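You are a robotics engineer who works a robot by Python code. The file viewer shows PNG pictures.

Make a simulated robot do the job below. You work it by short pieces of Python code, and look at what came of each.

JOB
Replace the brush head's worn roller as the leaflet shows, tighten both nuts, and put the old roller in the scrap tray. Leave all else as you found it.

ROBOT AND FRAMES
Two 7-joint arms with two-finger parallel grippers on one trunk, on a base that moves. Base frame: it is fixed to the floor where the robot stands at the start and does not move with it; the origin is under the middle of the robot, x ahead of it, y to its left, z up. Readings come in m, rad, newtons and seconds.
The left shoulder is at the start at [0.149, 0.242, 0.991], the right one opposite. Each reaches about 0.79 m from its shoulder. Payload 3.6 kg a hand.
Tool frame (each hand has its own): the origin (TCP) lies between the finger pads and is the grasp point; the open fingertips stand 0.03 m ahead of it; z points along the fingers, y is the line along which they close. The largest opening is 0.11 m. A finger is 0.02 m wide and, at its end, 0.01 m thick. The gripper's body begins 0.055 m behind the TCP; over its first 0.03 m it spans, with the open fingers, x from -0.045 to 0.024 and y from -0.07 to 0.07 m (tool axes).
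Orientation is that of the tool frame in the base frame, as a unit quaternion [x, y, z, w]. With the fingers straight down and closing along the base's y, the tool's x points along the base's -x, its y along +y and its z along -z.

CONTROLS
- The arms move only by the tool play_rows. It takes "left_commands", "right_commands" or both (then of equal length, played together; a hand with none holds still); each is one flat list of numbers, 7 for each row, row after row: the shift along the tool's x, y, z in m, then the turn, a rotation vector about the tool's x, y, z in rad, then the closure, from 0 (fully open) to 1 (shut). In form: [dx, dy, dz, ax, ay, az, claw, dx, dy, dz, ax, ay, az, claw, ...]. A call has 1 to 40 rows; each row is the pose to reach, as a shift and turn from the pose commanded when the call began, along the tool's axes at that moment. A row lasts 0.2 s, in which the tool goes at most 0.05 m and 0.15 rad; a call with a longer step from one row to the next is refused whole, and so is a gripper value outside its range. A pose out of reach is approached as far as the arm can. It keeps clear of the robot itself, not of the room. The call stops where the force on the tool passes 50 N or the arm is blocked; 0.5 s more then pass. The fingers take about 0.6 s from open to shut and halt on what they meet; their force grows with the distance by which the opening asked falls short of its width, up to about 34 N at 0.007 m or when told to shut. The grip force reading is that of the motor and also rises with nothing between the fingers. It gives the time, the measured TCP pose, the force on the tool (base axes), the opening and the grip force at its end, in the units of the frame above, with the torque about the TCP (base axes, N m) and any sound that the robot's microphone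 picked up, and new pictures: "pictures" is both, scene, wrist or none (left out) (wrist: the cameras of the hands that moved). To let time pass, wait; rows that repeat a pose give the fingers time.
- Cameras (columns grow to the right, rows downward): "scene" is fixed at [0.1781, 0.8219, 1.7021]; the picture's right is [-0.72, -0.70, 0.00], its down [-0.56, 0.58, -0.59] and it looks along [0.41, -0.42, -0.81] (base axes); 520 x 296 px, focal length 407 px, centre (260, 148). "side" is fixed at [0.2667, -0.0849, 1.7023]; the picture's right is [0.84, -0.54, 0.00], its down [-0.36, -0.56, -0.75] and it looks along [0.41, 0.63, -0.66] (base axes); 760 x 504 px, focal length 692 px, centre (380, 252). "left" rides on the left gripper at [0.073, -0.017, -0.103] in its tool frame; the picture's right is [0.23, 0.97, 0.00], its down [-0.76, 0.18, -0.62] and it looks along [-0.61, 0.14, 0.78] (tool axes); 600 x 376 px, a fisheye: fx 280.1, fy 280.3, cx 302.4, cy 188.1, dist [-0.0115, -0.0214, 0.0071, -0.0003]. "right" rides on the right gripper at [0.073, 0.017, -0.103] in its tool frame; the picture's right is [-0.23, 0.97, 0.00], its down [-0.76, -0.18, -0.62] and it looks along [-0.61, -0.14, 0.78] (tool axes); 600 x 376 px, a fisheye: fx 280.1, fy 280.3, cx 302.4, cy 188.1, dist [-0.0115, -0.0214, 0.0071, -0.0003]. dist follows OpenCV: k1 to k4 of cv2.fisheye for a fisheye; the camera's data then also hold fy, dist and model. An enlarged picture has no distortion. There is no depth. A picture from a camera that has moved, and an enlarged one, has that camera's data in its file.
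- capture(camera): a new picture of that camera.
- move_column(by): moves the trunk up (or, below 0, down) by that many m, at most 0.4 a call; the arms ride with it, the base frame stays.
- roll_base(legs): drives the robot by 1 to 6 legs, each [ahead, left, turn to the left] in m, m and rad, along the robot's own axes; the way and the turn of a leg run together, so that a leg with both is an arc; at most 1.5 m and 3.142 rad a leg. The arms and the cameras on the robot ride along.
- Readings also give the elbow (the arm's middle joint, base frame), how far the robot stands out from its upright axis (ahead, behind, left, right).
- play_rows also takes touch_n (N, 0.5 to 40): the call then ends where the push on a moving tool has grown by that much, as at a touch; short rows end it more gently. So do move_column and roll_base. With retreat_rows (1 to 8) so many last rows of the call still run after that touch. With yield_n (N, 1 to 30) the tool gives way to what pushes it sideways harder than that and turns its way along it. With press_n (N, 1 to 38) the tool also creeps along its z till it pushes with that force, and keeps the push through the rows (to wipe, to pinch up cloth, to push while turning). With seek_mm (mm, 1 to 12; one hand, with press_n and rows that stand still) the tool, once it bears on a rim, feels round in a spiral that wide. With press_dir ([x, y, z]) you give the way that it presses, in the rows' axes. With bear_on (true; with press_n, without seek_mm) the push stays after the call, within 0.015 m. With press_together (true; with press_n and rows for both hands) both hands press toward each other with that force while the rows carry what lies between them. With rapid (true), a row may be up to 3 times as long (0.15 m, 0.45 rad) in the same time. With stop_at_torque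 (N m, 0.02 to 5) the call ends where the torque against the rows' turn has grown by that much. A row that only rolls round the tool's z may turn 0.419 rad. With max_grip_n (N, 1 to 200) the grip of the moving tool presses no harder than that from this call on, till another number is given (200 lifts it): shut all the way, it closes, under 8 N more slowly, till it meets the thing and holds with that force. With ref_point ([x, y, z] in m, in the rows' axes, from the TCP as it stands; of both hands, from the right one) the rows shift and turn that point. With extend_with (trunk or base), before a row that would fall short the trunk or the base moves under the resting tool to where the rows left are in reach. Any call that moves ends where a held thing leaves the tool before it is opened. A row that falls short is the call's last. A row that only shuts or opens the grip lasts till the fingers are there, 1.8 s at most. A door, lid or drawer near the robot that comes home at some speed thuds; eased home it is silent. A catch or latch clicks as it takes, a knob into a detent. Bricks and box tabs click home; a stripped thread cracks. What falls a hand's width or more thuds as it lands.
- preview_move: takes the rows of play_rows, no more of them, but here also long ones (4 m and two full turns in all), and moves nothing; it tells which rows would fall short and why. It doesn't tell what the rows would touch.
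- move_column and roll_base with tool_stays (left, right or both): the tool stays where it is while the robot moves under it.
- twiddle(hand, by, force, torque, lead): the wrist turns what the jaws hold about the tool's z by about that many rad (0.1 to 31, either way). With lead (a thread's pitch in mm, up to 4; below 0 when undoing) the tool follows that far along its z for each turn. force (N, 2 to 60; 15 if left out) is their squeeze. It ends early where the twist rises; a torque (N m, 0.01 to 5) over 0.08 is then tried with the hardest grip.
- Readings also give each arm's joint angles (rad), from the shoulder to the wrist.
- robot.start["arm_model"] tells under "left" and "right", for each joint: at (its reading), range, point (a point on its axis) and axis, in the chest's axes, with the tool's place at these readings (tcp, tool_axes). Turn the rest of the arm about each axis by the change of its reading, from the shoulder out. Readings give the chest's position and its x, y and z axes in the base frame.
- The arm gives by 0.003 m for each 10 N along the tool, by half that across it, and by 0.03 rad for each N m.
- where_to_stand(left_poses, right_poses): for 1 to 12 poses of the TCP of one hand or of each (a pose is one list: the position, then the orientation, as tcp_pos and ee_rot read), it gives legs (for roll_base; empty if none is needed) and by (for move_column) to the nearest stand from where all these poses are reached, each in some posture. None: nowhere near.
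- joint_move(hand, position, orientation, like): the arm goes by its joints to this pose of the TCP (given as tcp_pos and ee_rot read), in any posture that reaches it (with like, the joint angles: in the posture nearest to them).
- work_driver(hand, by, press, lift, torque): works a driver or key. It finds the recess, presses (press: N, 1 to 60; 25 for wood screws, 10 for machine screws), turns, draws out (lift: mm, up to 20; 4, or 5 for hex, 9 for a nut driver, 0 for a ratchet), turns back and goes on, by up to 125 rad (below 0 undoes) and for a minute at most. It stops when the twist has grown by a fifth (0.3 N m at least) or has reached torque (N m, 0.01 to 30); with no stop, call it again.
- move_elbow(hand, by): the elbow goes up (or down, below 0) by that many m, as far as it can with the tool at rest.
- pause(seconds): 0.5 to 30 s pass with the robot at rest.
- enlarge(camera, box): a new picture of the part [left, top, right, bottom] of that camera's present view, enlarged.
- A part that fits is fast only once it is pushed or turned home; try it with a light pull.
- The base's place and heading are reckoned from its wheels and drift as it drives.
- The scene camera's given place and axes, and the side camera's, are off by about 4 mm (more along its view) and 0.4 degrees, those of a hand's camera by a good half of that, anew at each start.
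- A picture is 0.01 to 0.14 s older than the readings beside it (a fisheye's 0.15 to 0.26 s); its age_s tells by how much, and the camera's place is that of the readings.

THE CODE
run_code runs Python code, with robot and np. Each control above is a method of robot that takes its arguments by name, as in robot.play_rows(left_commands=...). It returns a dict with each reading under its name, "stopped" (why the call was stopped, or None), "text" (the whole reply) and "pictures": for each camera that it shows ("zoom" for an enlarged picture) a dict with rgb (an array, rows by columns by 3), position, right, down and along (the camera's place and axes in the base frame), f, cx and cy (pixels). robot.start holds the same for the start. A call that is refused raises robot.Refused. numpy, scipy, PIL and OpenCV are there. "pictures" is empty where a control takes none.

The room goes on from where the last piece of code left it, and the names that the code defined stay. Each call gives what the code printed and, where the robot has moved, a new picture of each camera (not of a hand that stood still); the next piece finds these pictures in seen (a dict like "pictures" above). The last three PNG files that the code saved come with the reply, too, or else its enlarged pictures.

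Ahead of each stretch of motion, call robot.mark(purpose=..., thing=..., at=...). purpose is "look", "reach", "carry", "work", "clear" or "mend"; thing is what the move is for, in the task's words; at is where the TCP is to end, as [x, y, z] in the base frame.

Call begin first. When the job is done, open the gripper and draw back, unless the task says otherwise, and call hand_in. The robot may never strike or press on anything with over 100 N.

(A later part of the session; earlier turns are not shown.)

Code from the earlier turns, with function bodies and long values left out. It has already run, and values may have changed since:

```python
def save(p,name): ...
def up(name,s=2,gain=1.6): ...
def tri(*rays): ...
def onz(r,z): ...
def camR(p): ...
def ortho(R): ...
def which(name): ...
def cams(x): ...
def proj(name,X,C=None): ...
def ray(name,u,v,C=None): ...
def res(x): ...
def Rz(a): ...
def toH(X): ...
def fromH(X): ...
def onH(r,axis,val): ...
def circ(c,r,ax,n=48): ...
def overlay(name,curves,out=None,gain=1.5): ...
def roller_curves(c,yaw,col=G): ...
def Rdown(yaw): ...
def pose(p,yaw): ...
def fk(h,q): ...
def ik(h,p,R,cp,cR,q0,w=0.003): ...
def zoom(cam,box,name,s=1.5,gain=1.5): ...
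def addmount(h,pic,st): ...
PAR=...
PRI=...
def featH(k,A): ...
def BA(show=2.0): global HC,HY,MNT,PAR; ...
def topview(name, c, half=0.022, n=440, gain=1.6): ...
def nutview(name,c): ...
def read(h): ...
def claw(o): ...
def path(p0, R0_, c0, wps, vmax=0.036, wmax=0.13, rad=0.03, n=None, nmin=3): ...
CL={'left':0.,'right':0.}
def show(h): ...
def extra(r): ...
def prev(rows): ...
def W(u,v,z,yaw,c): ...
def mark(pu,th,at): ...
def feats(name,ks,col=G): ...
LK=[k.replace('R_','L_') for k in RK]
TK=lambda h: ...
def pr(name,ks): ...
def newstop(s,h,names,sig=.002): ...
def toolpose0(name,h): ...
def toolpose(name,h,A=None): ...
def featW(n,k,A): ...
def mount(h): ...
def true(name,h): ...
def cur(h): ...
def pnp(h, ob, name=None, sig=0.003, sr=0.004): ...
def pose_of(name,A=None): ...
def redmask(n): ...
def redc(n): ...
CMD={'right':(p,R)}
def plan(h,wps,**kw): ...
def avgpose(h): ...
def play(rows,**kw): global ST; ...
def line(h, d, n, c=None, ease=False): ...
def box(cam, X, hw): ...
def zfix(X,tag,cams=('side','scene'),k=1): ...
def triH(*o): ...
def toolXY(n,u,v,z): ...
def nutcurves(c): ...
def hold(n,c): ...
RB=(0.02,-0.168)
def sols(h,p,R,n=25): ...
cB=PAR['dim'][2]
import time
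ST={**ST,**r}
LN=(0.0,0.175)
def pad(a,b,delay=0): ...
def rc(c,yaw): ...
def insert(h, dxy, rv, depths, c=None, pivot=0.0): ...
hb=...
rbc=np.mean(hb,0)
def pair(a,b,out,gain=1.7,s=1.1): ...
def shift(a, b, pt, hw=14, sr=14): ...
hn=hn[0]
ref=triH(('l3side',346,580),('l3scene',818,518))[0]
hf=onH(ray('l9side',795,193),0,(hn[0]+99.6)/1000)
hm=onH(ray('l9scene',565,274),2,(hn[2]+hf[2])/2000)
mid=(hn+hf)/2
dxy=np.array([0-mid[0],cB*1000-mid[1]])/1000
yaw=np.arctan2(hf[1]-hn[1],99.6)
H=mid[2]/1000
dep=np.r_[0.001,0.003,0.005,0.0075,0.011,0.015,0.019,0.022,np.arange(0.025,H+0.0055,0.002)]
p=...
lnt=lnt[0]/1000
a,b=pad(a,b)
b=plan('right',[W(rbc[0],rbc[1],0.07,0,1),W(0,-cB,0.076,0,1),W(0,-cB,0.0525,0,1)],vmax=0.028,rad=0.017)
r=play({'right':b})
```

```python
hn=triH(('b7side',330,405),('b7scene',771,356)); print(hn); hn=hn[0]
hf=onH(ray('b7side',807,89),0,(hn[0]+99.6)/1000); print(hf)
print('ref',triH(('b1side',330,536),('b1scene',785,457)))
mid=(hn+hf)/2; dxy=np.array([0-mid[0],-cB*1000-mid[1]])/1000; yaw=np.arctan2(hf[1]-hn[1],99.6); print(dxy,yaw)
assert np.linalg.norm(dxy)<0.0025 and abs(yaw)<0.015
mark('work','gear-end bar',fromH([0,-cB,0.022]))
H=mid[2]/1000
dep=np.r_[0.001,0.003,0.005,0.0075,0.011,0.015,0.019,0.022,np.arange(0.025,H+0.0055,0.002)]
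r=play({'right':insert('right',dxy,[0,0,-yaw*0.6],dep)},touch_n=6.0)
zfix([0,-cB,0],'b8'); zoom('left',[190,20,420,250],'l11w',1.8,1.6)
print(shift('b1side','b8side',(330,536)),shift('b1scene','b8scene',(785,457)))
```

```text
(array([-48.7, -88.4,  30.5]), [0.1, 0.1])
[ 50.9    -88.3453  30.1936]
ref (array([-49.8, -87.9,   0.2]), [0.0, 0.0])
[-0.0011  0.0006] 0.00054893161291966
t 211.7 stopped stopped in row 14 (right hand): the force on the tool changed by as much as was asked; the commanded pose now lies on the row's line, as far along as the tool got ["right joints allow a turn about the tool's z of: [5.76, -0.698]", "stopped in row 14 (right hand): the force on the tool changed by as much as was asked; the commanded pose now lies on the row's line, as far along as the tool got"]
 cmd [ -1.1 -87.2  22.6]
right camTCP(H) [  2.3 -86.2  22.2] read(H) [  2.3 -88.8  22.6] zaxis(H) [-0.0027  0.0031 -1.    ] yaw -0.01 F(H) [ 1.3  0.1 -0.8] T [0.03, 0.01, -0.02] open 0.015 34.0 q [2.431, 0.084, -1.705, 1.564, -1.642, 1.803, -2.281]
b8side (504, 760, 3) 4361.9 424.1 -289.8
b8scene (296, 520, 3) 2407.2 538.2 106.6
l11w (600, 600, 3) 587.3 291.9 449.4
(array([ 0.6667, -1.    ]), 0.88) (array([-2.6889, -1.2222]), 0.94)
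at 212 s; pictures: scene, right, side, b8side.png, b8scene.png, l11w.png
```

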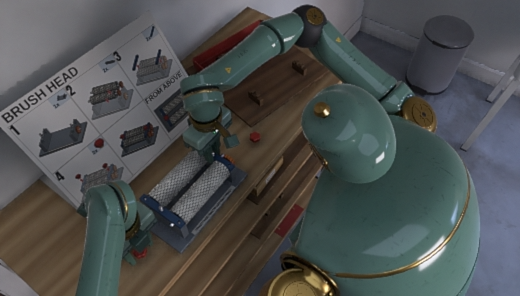

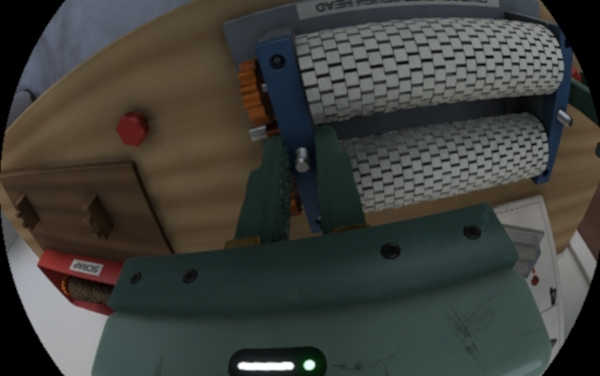

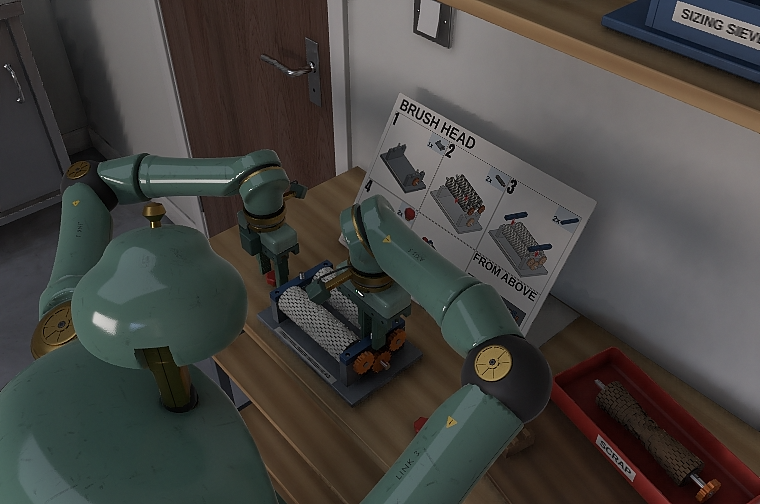

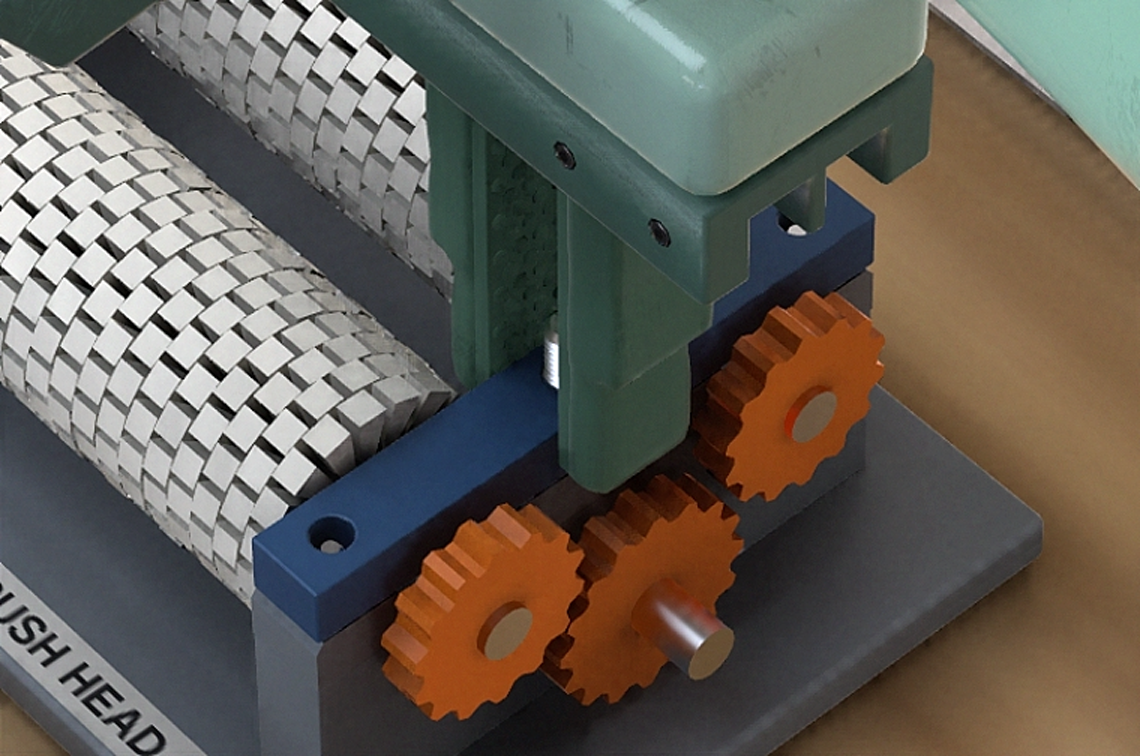

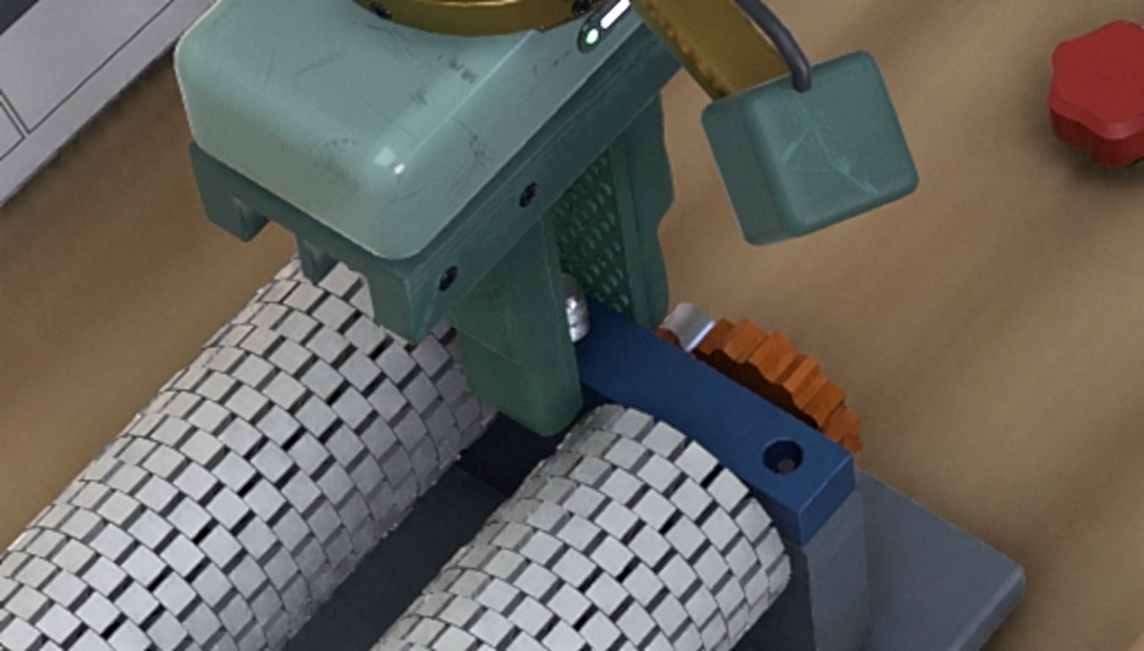

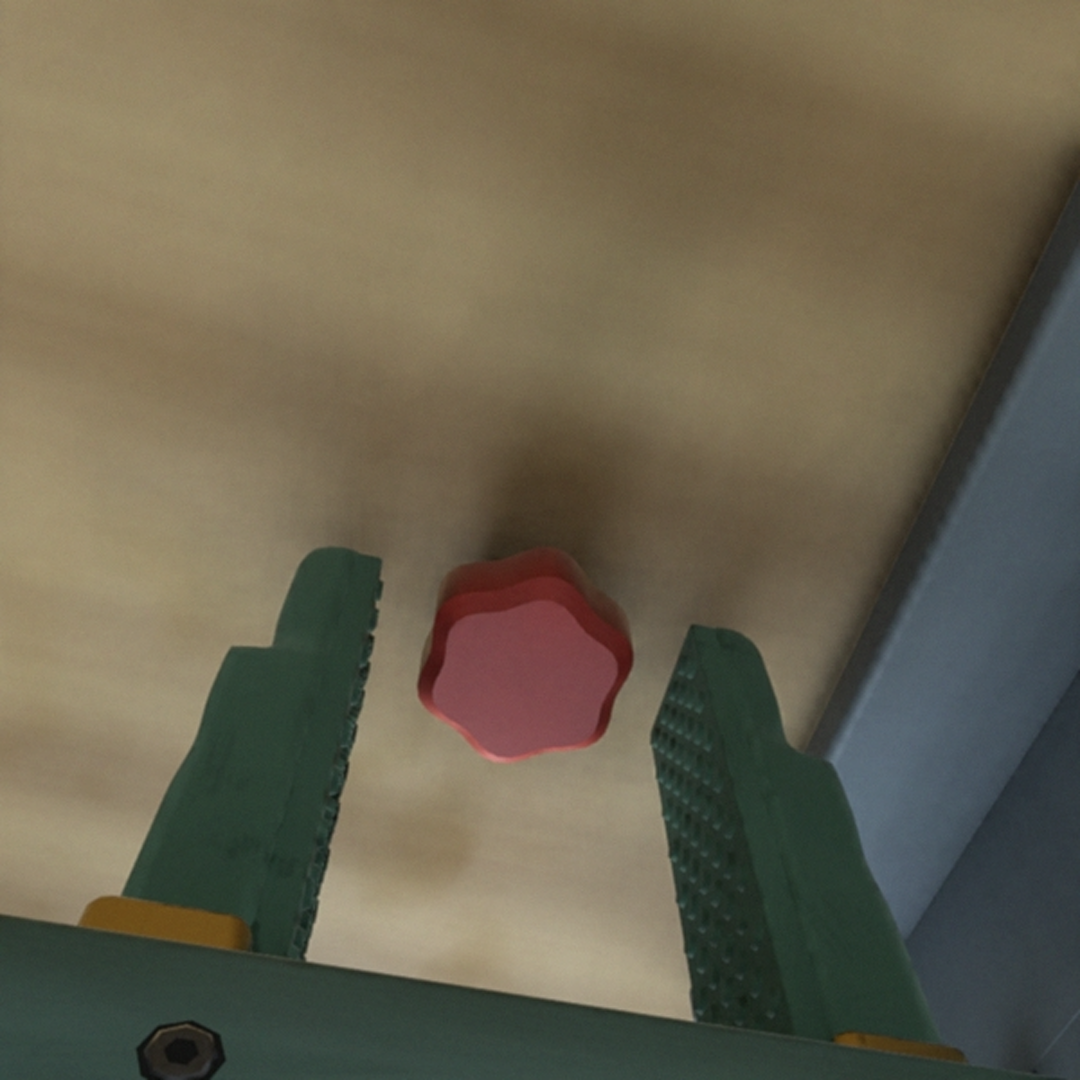

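```python
CMD['right']=(fromH([0.0,-cB,0.0224]),CMD['right'][1])
rnt=triH(('b5scene',924,216),('n1side',571,364)); print(rnt); rnt=np.array([-0.0245,-0.2246,-0.0526])
b=plan('right',[W(0,-cB,0.05,0,claw(.027)),W(0,-cB-.008,0.072,-3,claw(.03)),W(rnt[0],rnt[1],0.055,-52,claw(.042)),W(rnt[0],rnt[1],-0.005,-60,claw(.042)),W(rnt[0],rnt[1],rnt[2]+0.021,-60,claw(.042))],vmax=0.028,rad=0.015)
b=np.vstack([hold(3,claw(.027)),b])
CMD['left']=(fromH([-0.0014,0.1745,-0.0312]),CMD['left'][1]); pl=toH(CMD['left'][0])
a=plan('left',[W(pl[0],pl[1],0.078,180,1),W(0,cB,0.082,180,1),W(0,cB,0.058,180,1)],vmax=0.026,rad=0.017); a[:,6]=1
a=np.vstack([hold(6,1.0),a])
a,b=pad(a,b); prev({'left':a,'right':b})
mark('carry','plain-end nut',fromH([0,cB,0.05]))
r=play({'left':a,'right':b}); time.sleep(.4)
zoom('left',[190,20,420,250],'m1w',1.8,1.6); zfix([0,cB,0.015],'m1')
for n in('m1w','m1side','m1scene'): pr(n,LK+TK('left'))
```

```text
(array([ -25. , -225.1,  -52. ]), [0.1, 0.1])
every row is in reach
t 216.0 stopped None ["left joints allow a turn about the tool's z of: [3.316, -2.967]", "right joints allow a turn about the tool's z of: [4.712, -1.745]"]
 cmd [ 0.  87.8 58. ]
left camTCP(H) [ 1.1 86.6 55.9] read(H) [ 2.4 85.3 57.1] zaxis(H) [-0.0003  0.0016 -1.    ] yaw 179.9 F(H) [ 0.2 -0.2  1.2] T [0.02, -0.02, 0.0] open 0.0289 33.6 q [2.327, 0.86, -1.473, 1.957, -2.03, 2.309, 0.312]
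 cmd [ -24.5 -224.6  -31.6]
right camTCP(H) [ -22.5 -224.8  -33.1] read(H) [ -23.2 -224.3  -33. ] zaxis(H) [-0.0053  0.003  -1.    ] yaw -59.9 F(H) [ 0.3 -0.1 -0.1] T [-0.01, -0.03, -0.02] open 0.0419 0.0 q [2.358, 0.536, -1.756, 2.051, -1.763, 1.728, -1.171]
m1w (600, 600, 3) 587.3 291.9 449.4
m1side (504, 760, 3) 4361.9 877.7 132.3
m1scene (296, 520, 3) 2407.2 852.0 -201.3
m1w {'L_hole_near': (459.0, 810.0), 'L_hole_far': (598.0, 240.0), 'L_nut': (515.0, 638.0), 'L_near_in': (488.0, 854.0), 'L_near_out': (410.0, 840.0), 'L_far_in': (676.0, 173.0), 'L_far_out': (559.0, 142.0), 'T:left:+:+': (646.0, 613.0), 'T:left:+:-': (431.0, 568.0), 'T:left:-:+': (608.0, 727.0), 'T:left:-:-': (408.0, 688.0)}
m1side {'L_hole_near': (346.0, 580.0), 'L_hole_far': (803.0, 315.0), 'L_nut': (571.0, 358.0), 'L_near_in': (327.0, 631.0), 'L_near_out': (273.0, 583.0), 'L_far_in': (873.0, 312.0), 'L_far_out': (818.0, 269.0), 'T:left:+:+': (687.0, 348.0), 'T:left:+:-': (580.0, 261.0), 'T:left:-:+': (596.0, 401.0), 'T:left:-:-': (489.0, 312.0)}
m1scene {'L_hole_near': (819.0, 520.0), 'L_hole_far': (375.0, 210.0), 'L_nut': (568.0, 304.0), 'L_near_in': (895.0, 515.0), 'L_near_out': (832.0, 587.0), 'L_far_in': (366.0, 148.0), 'L_far_out': (301.0, 214.0), 'T:left:+:+': (579.0, 168.0), 'T:left:+:-': (450.0, 303.0), 'T:left:-:+': (667.0, 229.0), 'T:left:-:-': (538.0, 366.0)}
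at 216 s; pictures: scene, right, left, side, m1w.png, m1side.png, m1scene.png
```

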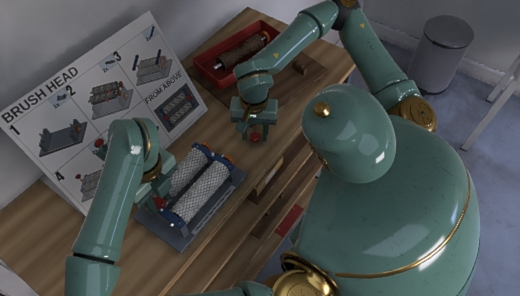

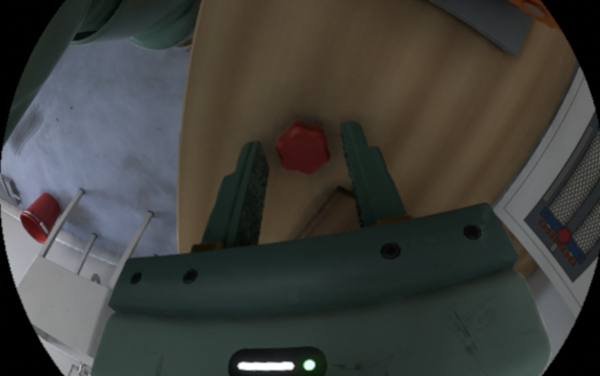

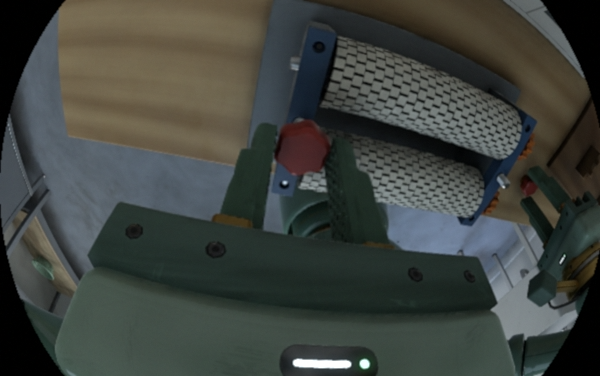

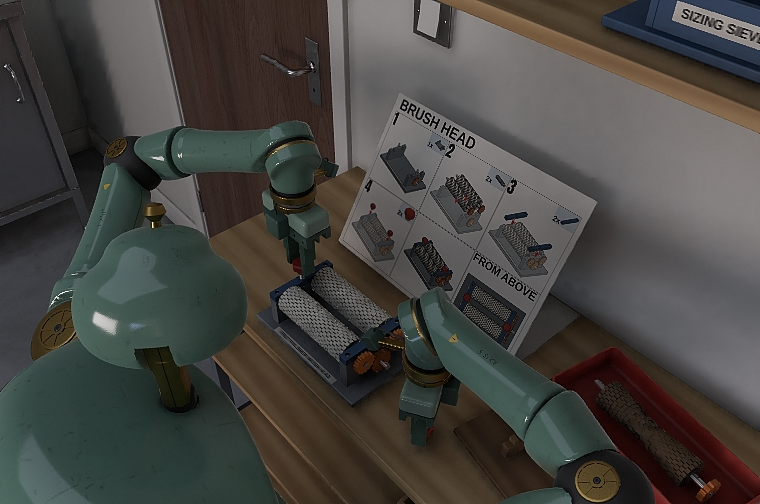

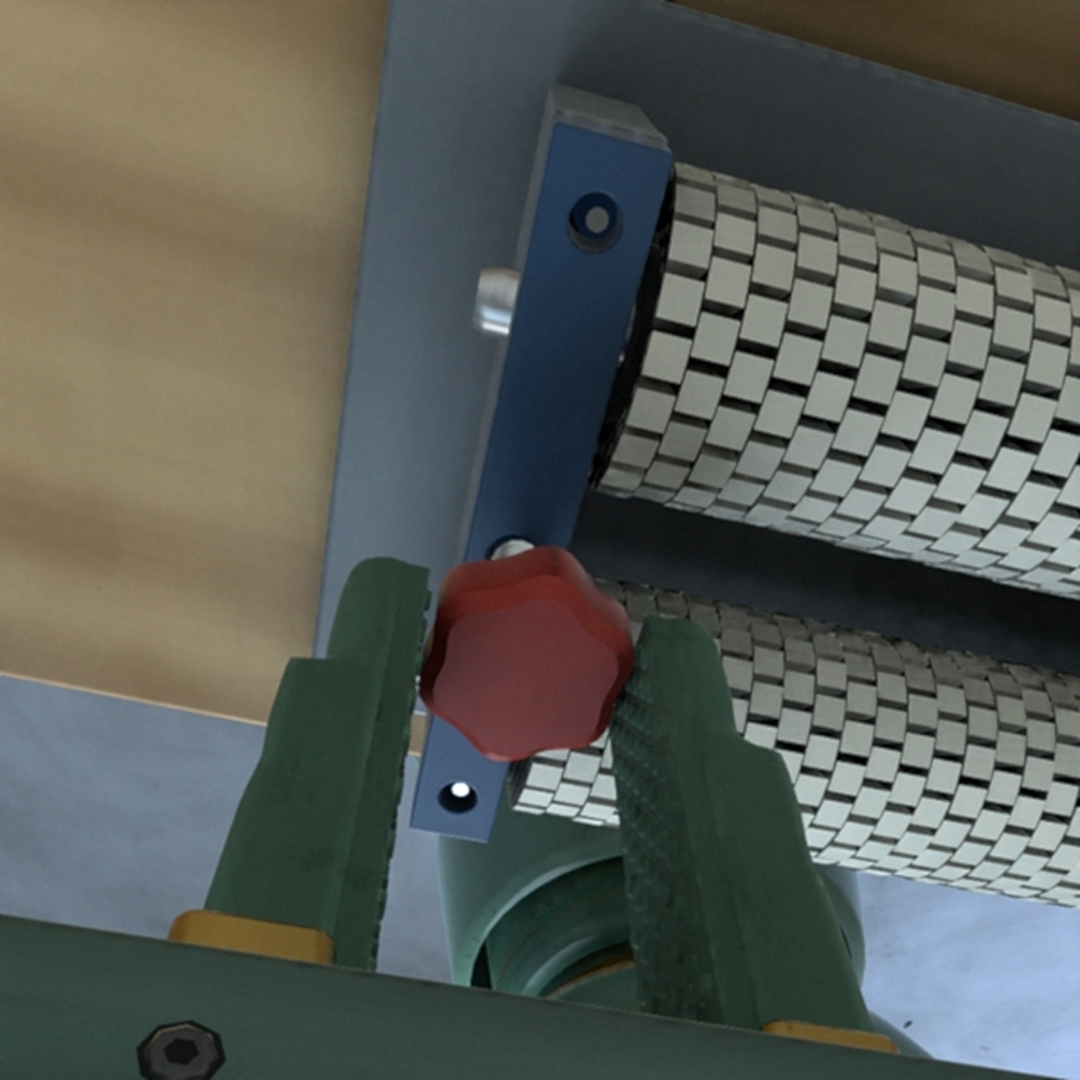

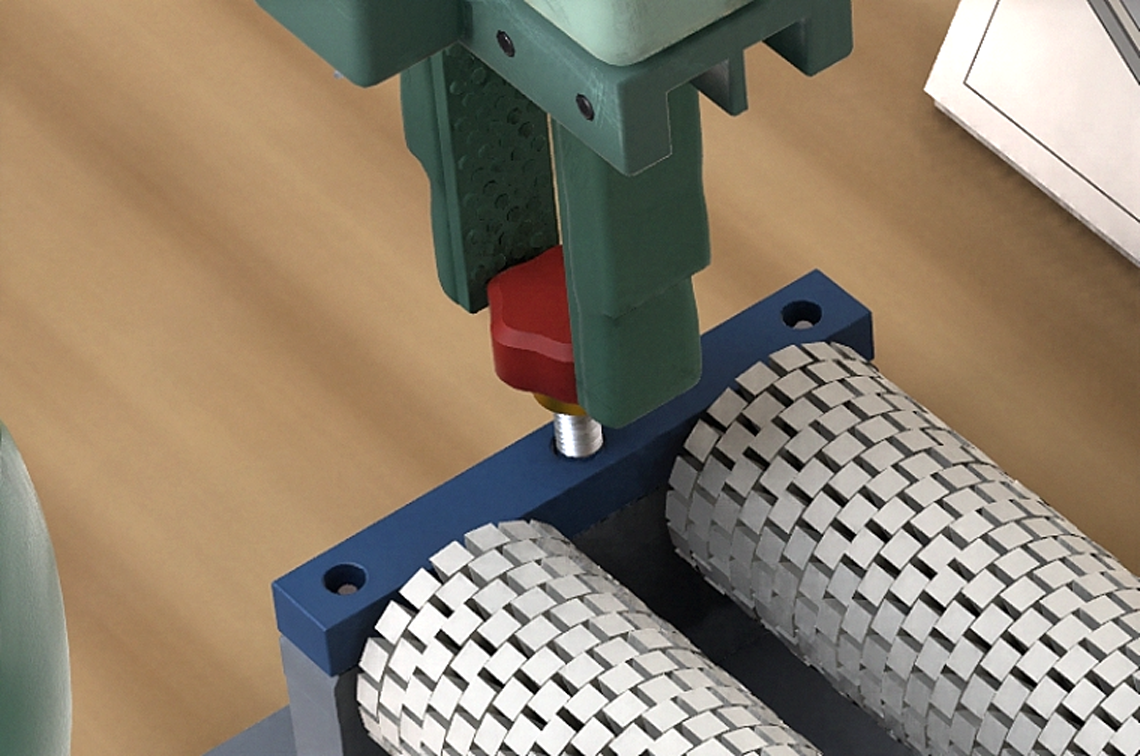

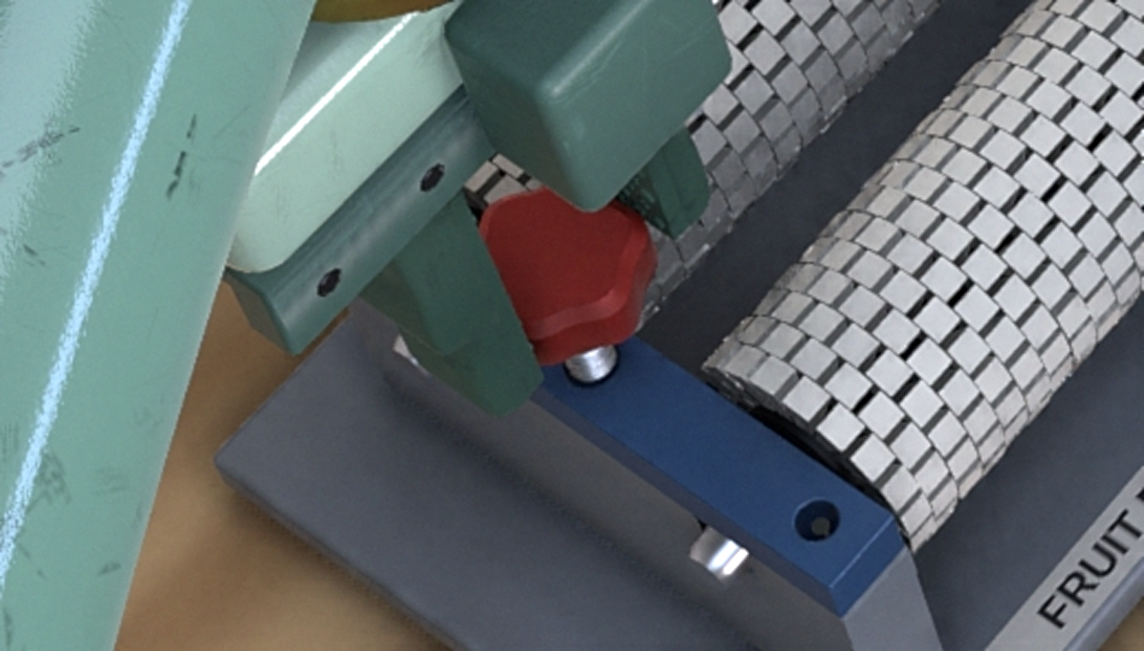

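```python
p,R=pnp('left',[('m1w','L_pin_near',460,789,1.2),('m1w','L_pin_far',597,219,1.5),('m1side','T:left:-:-',473,314,1.5),('m1scene','T:left:-:+',671,239,2),('m1scene','T:left:-:-',543,377,2)])
print([toolXY('m1w',526,679,z) for z in(.019,.020,.021)])
nb=toH(p+R@np.array([0.0002,0,0.041])); dxy=np.array([0,cB])-nb[:2]; print(nb,dxy); assert np.linalg.norm(dxy)<0.0025
mark('work','plain-end nut',fromH([0,cB,0.041]))
dep=np.r_[0.001,0.002,np.arange(0.0035,0.0175,0.0015)]
r=play({'left':insert('left',dxy,[0,0,0],dep)},touch_n=4.0)
zoom('left',[190,20,420,250],'m2w',1.8,1.6); zfix([0,cB,0.015],'m2')
print(shift('m1side','m2side',(473,305),sr=40),proj('m2side',fromH([0,cB,.02]))-proj('m2side',fromH([0,cB,.021])))
```

```text
true left [-0.2 86.4 57.9] tip [-0.3 86.4 27.9] z [-0.0024 -0.0001 -1.    ] yaw 179.87 corr [-1.3 -0.4  1.9 -2.   1.8 -0.5] maxres 1.8
[array([ 2.1561, -0.232 , 19.    ]), array([ 1.5617, -0.0928, 20.    ]), array([ 0.9674,  0.0465, 21.    ])]
[-0.0001  0.0864  0.0169] [0.0001 0.0014]
t 218.4 stopped stopped in row 9 (left hand): the force on the tool changed by as much as was asked; the commanded pose now lies on the row's line, as far along as the tool got ["left joints allow a turn about the tool's z of: [3.316, -2.967]", "stopped in row 9 (left hand): the force on the tool changed by as much as was asked; the commanded pose now lies on the row's line, as far along as the tool got"]
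 cmd [ 0.1 89.2 46.7]
left camTCP(H) [ 0.5 88.4 47.1] read(H) [ 1.  87.2 46.3] zaxis(H) [-0.0025  0.0022 -1.    ] yaw 179.9 F(H) [-1.2 -3.5 -0.7] T [0.0, -0.02, 0.0] open 0.0289 34.2 q [2.302, 0.873, -1.473, 1.977, -2.037, 2.288, 0.328]
m2w (600, 600, 3) 587.3 291.9 449.4
m2side (504, 760, 3) 4361.9 877.7 132.3
m2scene (296, 520, 3) 2407.2 852.0 -201.3
(array([ 0.    , 39.8333]), 0.98) [0.4513 4.2623]
at 218 s; pictures: scene, left, side, m2w.png, m2side.png, m2scene.png
```

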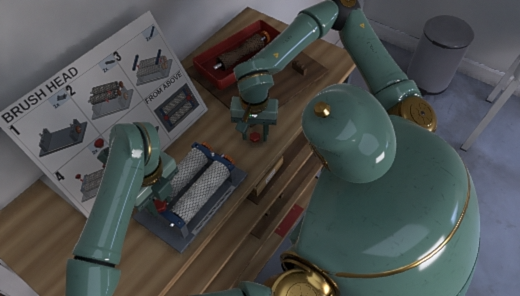

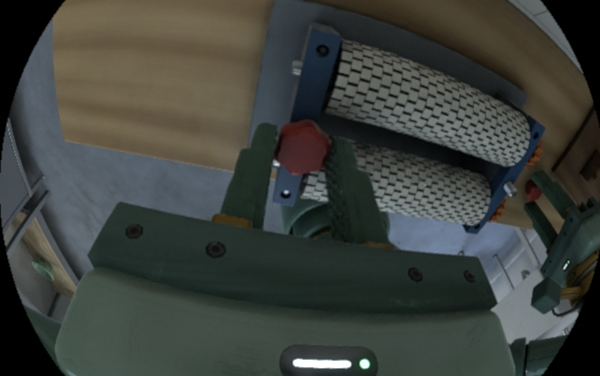

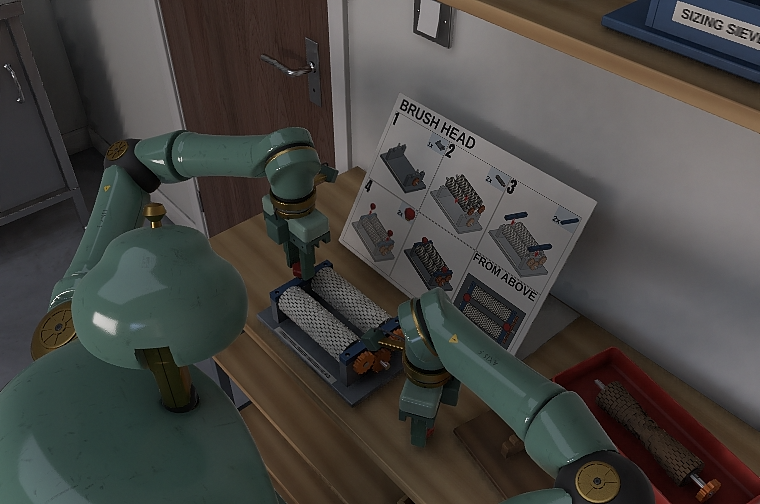

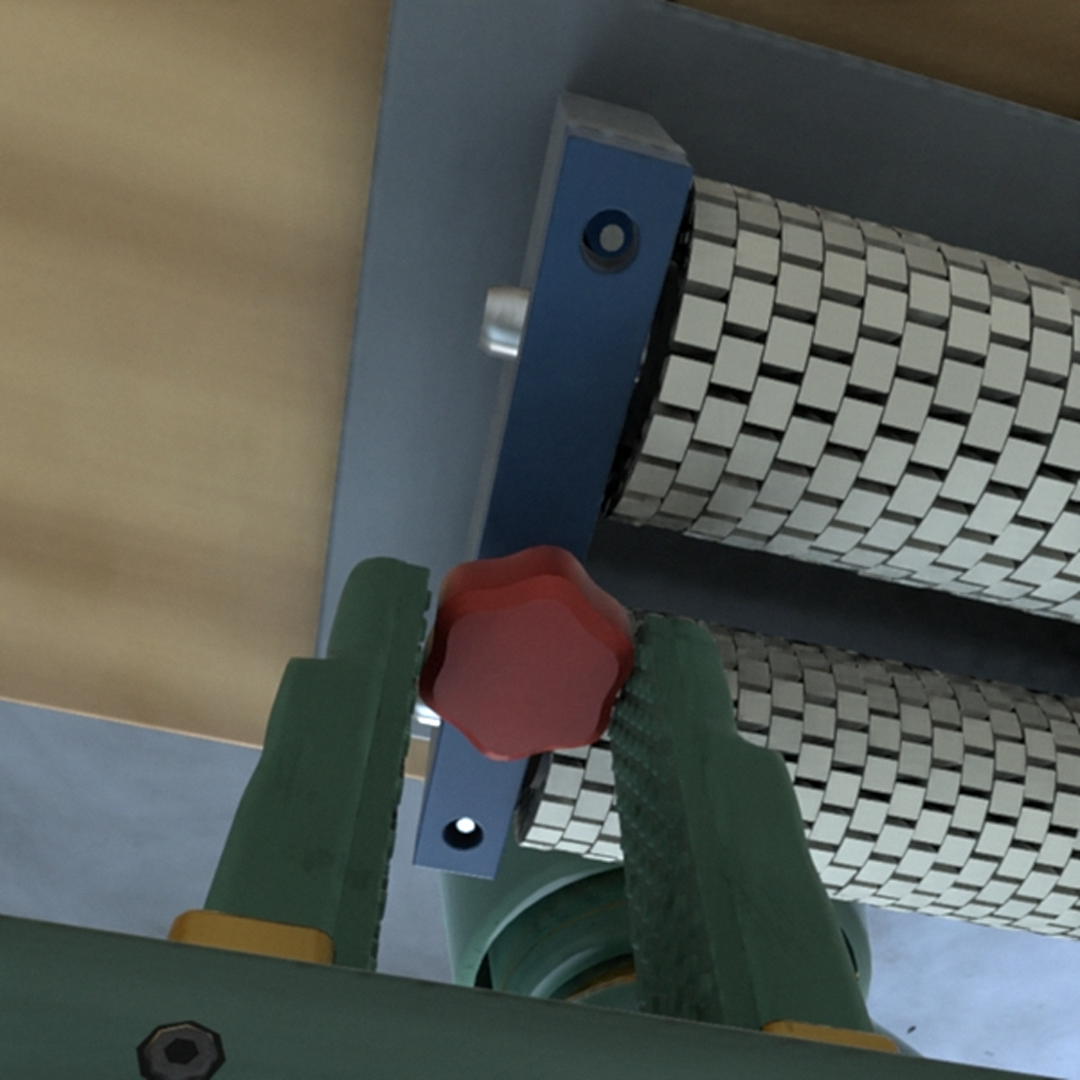

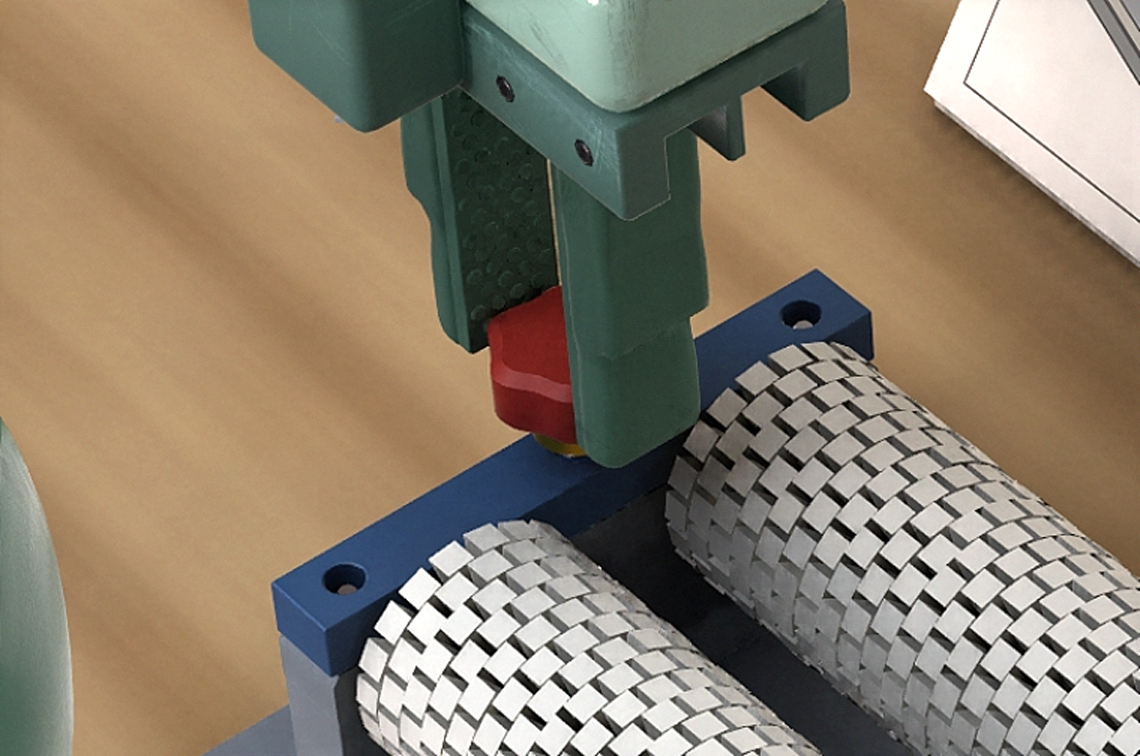

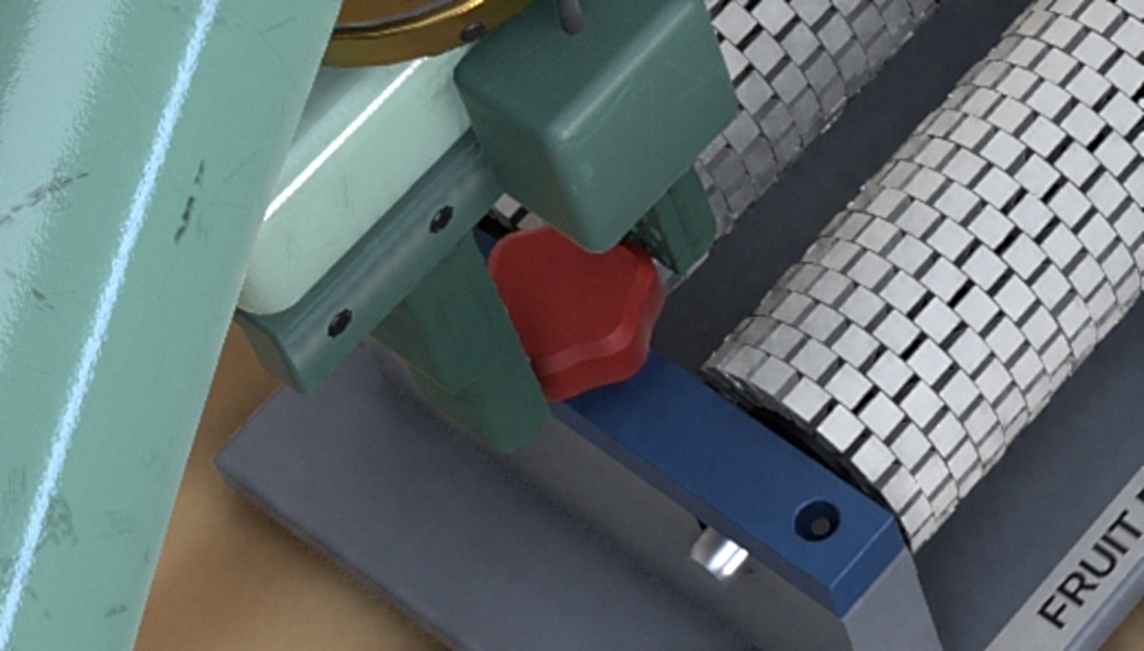

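```python
r=robot.twiddle(hand='left',by=31,force=20,torque=0.6,lead=1.5); ST={**ST,**r}; extra(r); show('left')
zoom('left',[190,20,420,250],'m3w',1.8,1.6); zfix([0,cB,0.015],'m3')
for n in('m3w','m3side','m3scene'): pr(n,['L_nut','L_pin_near','L_pin_far']+TK('left'))
```

```text
t 285.2 stopped it turns too hard, or the strokes slip, at about 0.52 N m ['fingers rolled: 25.883', 'strokes: 12', 'stopped: it turns too hard, or the strokes slip, at about 0.52 N m']
left camTCP(H) [ 1.7 88.  41.3] read(H) [ 2.7 87.4 42.3] zaxis(H) [-0.0089  0.0046 -0.9999] yaw -118.24 F(H) [0.1 0.8 0.2] T [0.0, 0.0, 0.0] open 0.0454 0.1 q [2.159, 0.853, -1.312, 1.974, -2.201, 2.452, 1.326]
m3w (600, 600, 3) 587.3 291.9 449.4
m3side (504, 760, 3) 4361.9 877.7 132.3
m3scene (296, 520, 3) 2407.2 852.0 -201.3
m3w {'L_nut': (514.0, 690.0), 'L_pin_near': (219.0, 681.0), 'L_pin_far': (848.0, 530.0), 'T:left:+:+': (703.0, 625.0), 'T:left:+:-': (370.0, 555.0), 'T:left:-:+': (660.0, 737.0), 'T:left:-:-': (352.0, 677.0)}
m3side {'L_nut': (571.0, 358.0), 'L_pin_near': (348.0, 591.0), 'L_pin_far': (804.0, 326.0), 'T:left:+:+': (710.0, 329.0), 'T:left:+:-': (444.0, 371.0), 'T:left:-:+': (729.0, 403.0), 'T:left:-:-': (460.0, 446.0)}
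m3scene {'L_nut': (568.0, 304.0), 'L_pin_near': (821.0, 527.0), 'L_pin_far': (379.0, 217.0), 'T:left:+:+': (467.0, 231.0), 'T:left:+:-': (557.0, 458.0), 'T:left:-:+': (580.0, 184.0), 'T:left:-:-': (672.0, 408.0)}
at 285 s; pictures: scene, left, side, m3w.png, m3side.png, m3scene.png
```

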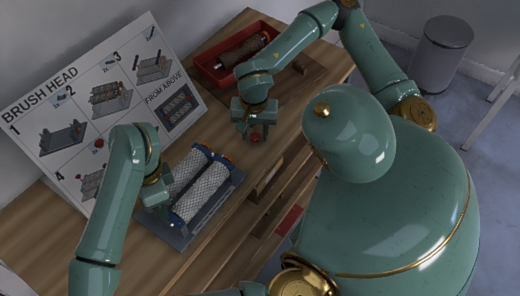

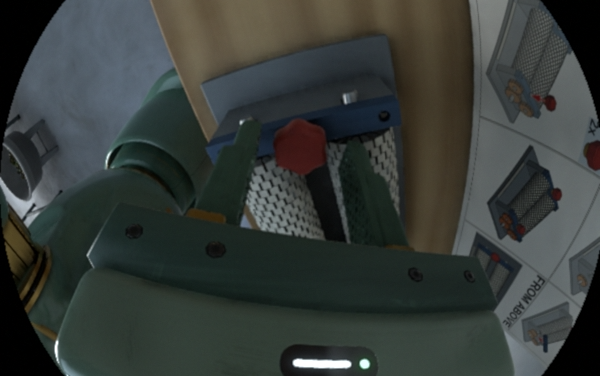

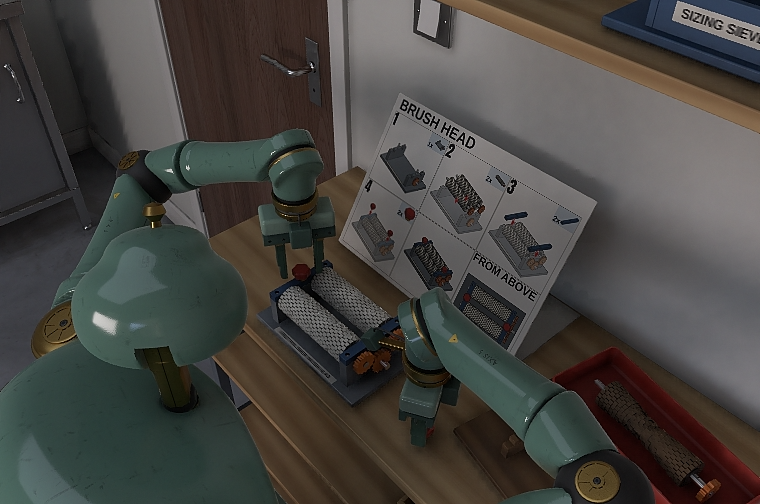

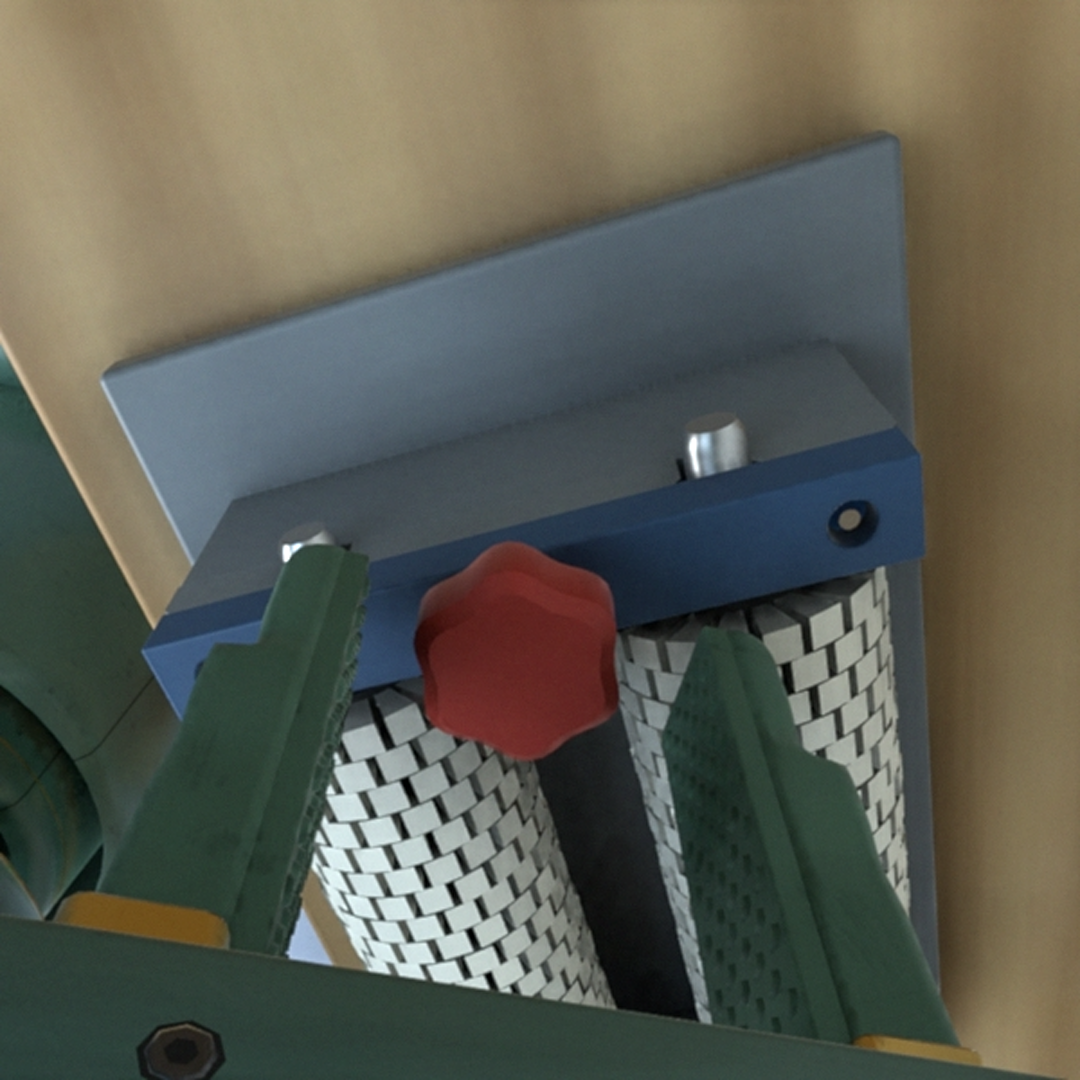

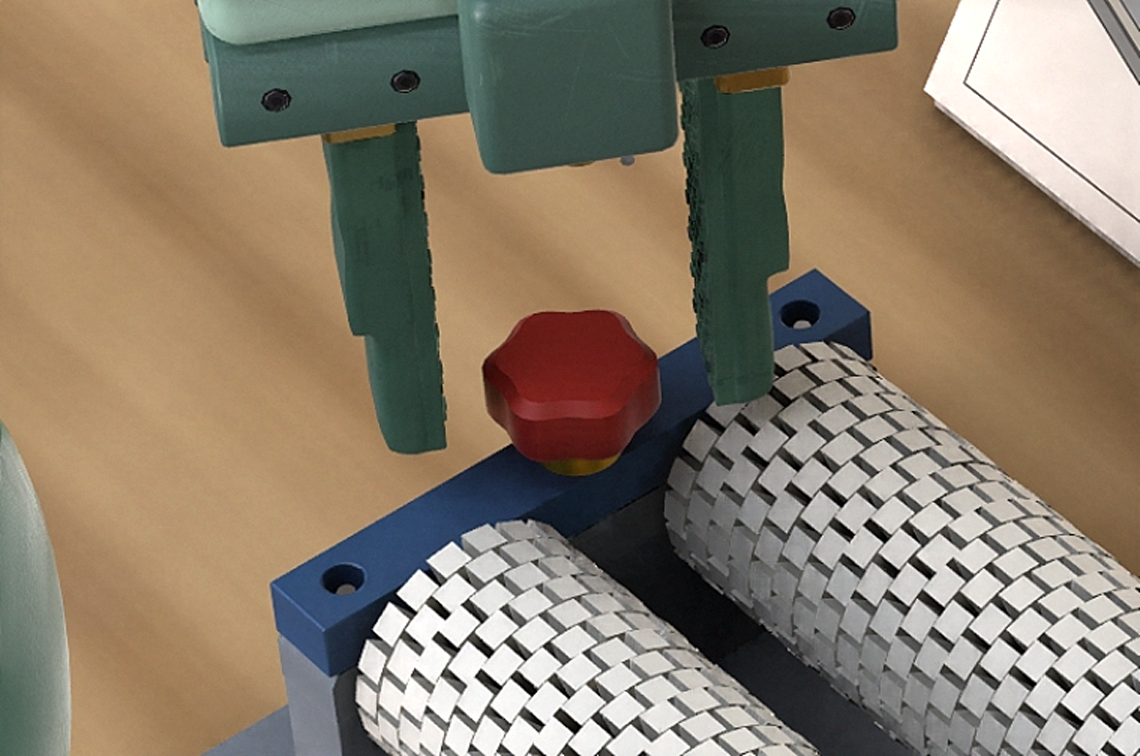

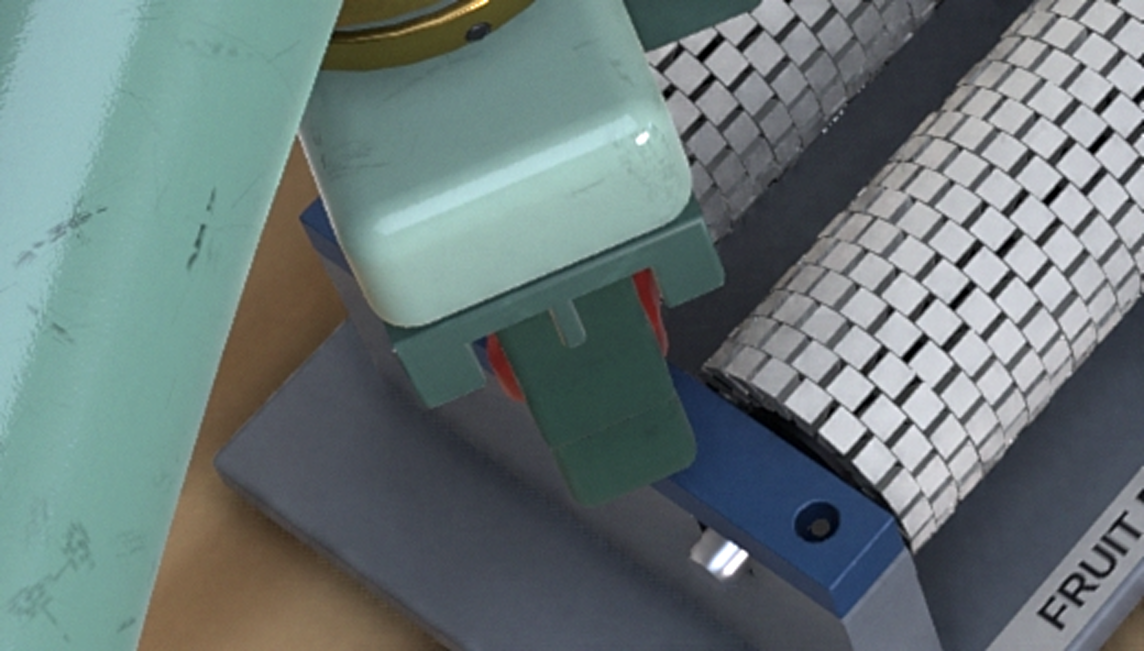

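```python
print('L nut height',onH(ray('m3side',571,357),1,cB),'before',onH(ray('l3side',571,357),1,cB),redc('m3side'),redc('l3side'))
zoom('right',[205,60,400,255],'k0w',1.5,2.0); print(redc('k0w'),redc('n1w'),redc('r3'))
assert np.linalg.norm(redc('k0w')-redc('n1w'))<25
pa,Ra=avgpose('left'); CMD['left']=(fromH([0,cB,0.042]),Ra); CL['left']=claw(.045)
a=plan('left',[W(0,cB,0.085,-118,claw(.05)),W(-0.07,0.22,0.125,-118,claw(.08))],vmax=0.03,rad=0.02)
pq=toH(CMD['right'][0])
b=plan('right',[W(pq[0],pq[1],0.078,-60,1),W(0,-cB,0.082,-60,1),W(0,-cB,0.058,-60,1)],vmax=0.028,rad=0.017); b[:,6]=1
b=np.vstack([hold(6,1.0),b]); a,b=pad(a,b); prev({'left':a,'right':b})
mark('carry','gear-end nut',fromH([0,-cB,0.05]))
r=play({'left':a,'right':b}); time.sleep(.4)
zoom('right',[190,20,420,250],'k1w',1.8,1.8); zfix([0,-cB,0.015],'k1')
for n in('k1w','k1side','k1scene'): pr(n,['R_pin_near','R_pin_far']+TK('right'))
```

```text
L nut height [ 0.1012 87.7943 20.6866] before [ 0.1012 87.7943 20.6866] [575.3629 385.7165] [575.4095 386.6046]
k0w (600, 600, 3) 759.2 299.6 400.1
[457.0434 459.9108] [447.2026 459.3187] [455.8623 440.5434]
every row is in reach
t 289.5 stopped None ["left joints allow a turn about the tool's z of: [3.84, -2.269]", "right joints allow a turn about the tool's z of: [4.363, -1.571]"]
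 cmd [-70. 220. 125.]
left camTCP(H) [-67.9 220.3 124.1] read(H) [-68.  219.2 126.4] zaxis(H) [-0.0026  0.0009 -1.    ] yaw -117.9 F(H) [-1.  -0.   0.6] T [0.01, 0.02, 0.0] open 0.0794 0.1 q [2.742, 1.222, -1.667, 1.974, -2.281, 2.819, 0.703]
 cmd [ -0.  -87.8  58. ]
right camTCP(H) [ -0.3 -88.   58.7] read(H) [  0.8 -87.4  57.6] zaxis(H) [-0.0073  0.0044 -1.    ] yaw -59.95 F(H) [-0.  -0.1  0.2] T [0.0, 0.02, -0.03] open 0.0292 34.4 q [2.48, 0.08, -1.662, 1.506, -1.637, 1.901, -1.311]
k1w (600, 600, 3) 587.3 291.9 449.4
k1side (504, 760, 3) 4361.9 424.1 -245.7
k1scene (296, 520, 3) 2407.2 544.2 130.2
k1w {'R_pin_near': (229.0, 467.0), 'R_pin_far': (805.0, 633.0), 'T:right:+:+': (623.0, 569.0), 'T:right:+:-': (405.0, 615.0), 'T:right:-:+': (646.0, 689.0), 'T:right:-:-': (444.0, 729.0)}
k1side {'R_pin_near': (330.0, 613.0), 'R_pin_far': (797.0, 297.0), 'T:right:+:+': (540.0, 237.0), 'T:right:+:-': (478.0, 373.0), 'T:right:-:+': (657.0, 264.0), 'T:right:-:-': (598.0, 402.0)}
k1scene {'R_pin_near': (799.0, 518.0), 'R_pin_far': (372.0, 260.0), 'T:right:+:+': (467.0, 329.0), 'T:right:+:-': (639.0, 340.0), 'T:right:-:+': (485.0, 240.0), 'T:right:-:-': (654.0, 251.0)}
at 290 s; pictures: scene, right, left, side, k1w.png, k1side.png, k1scene.png
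```

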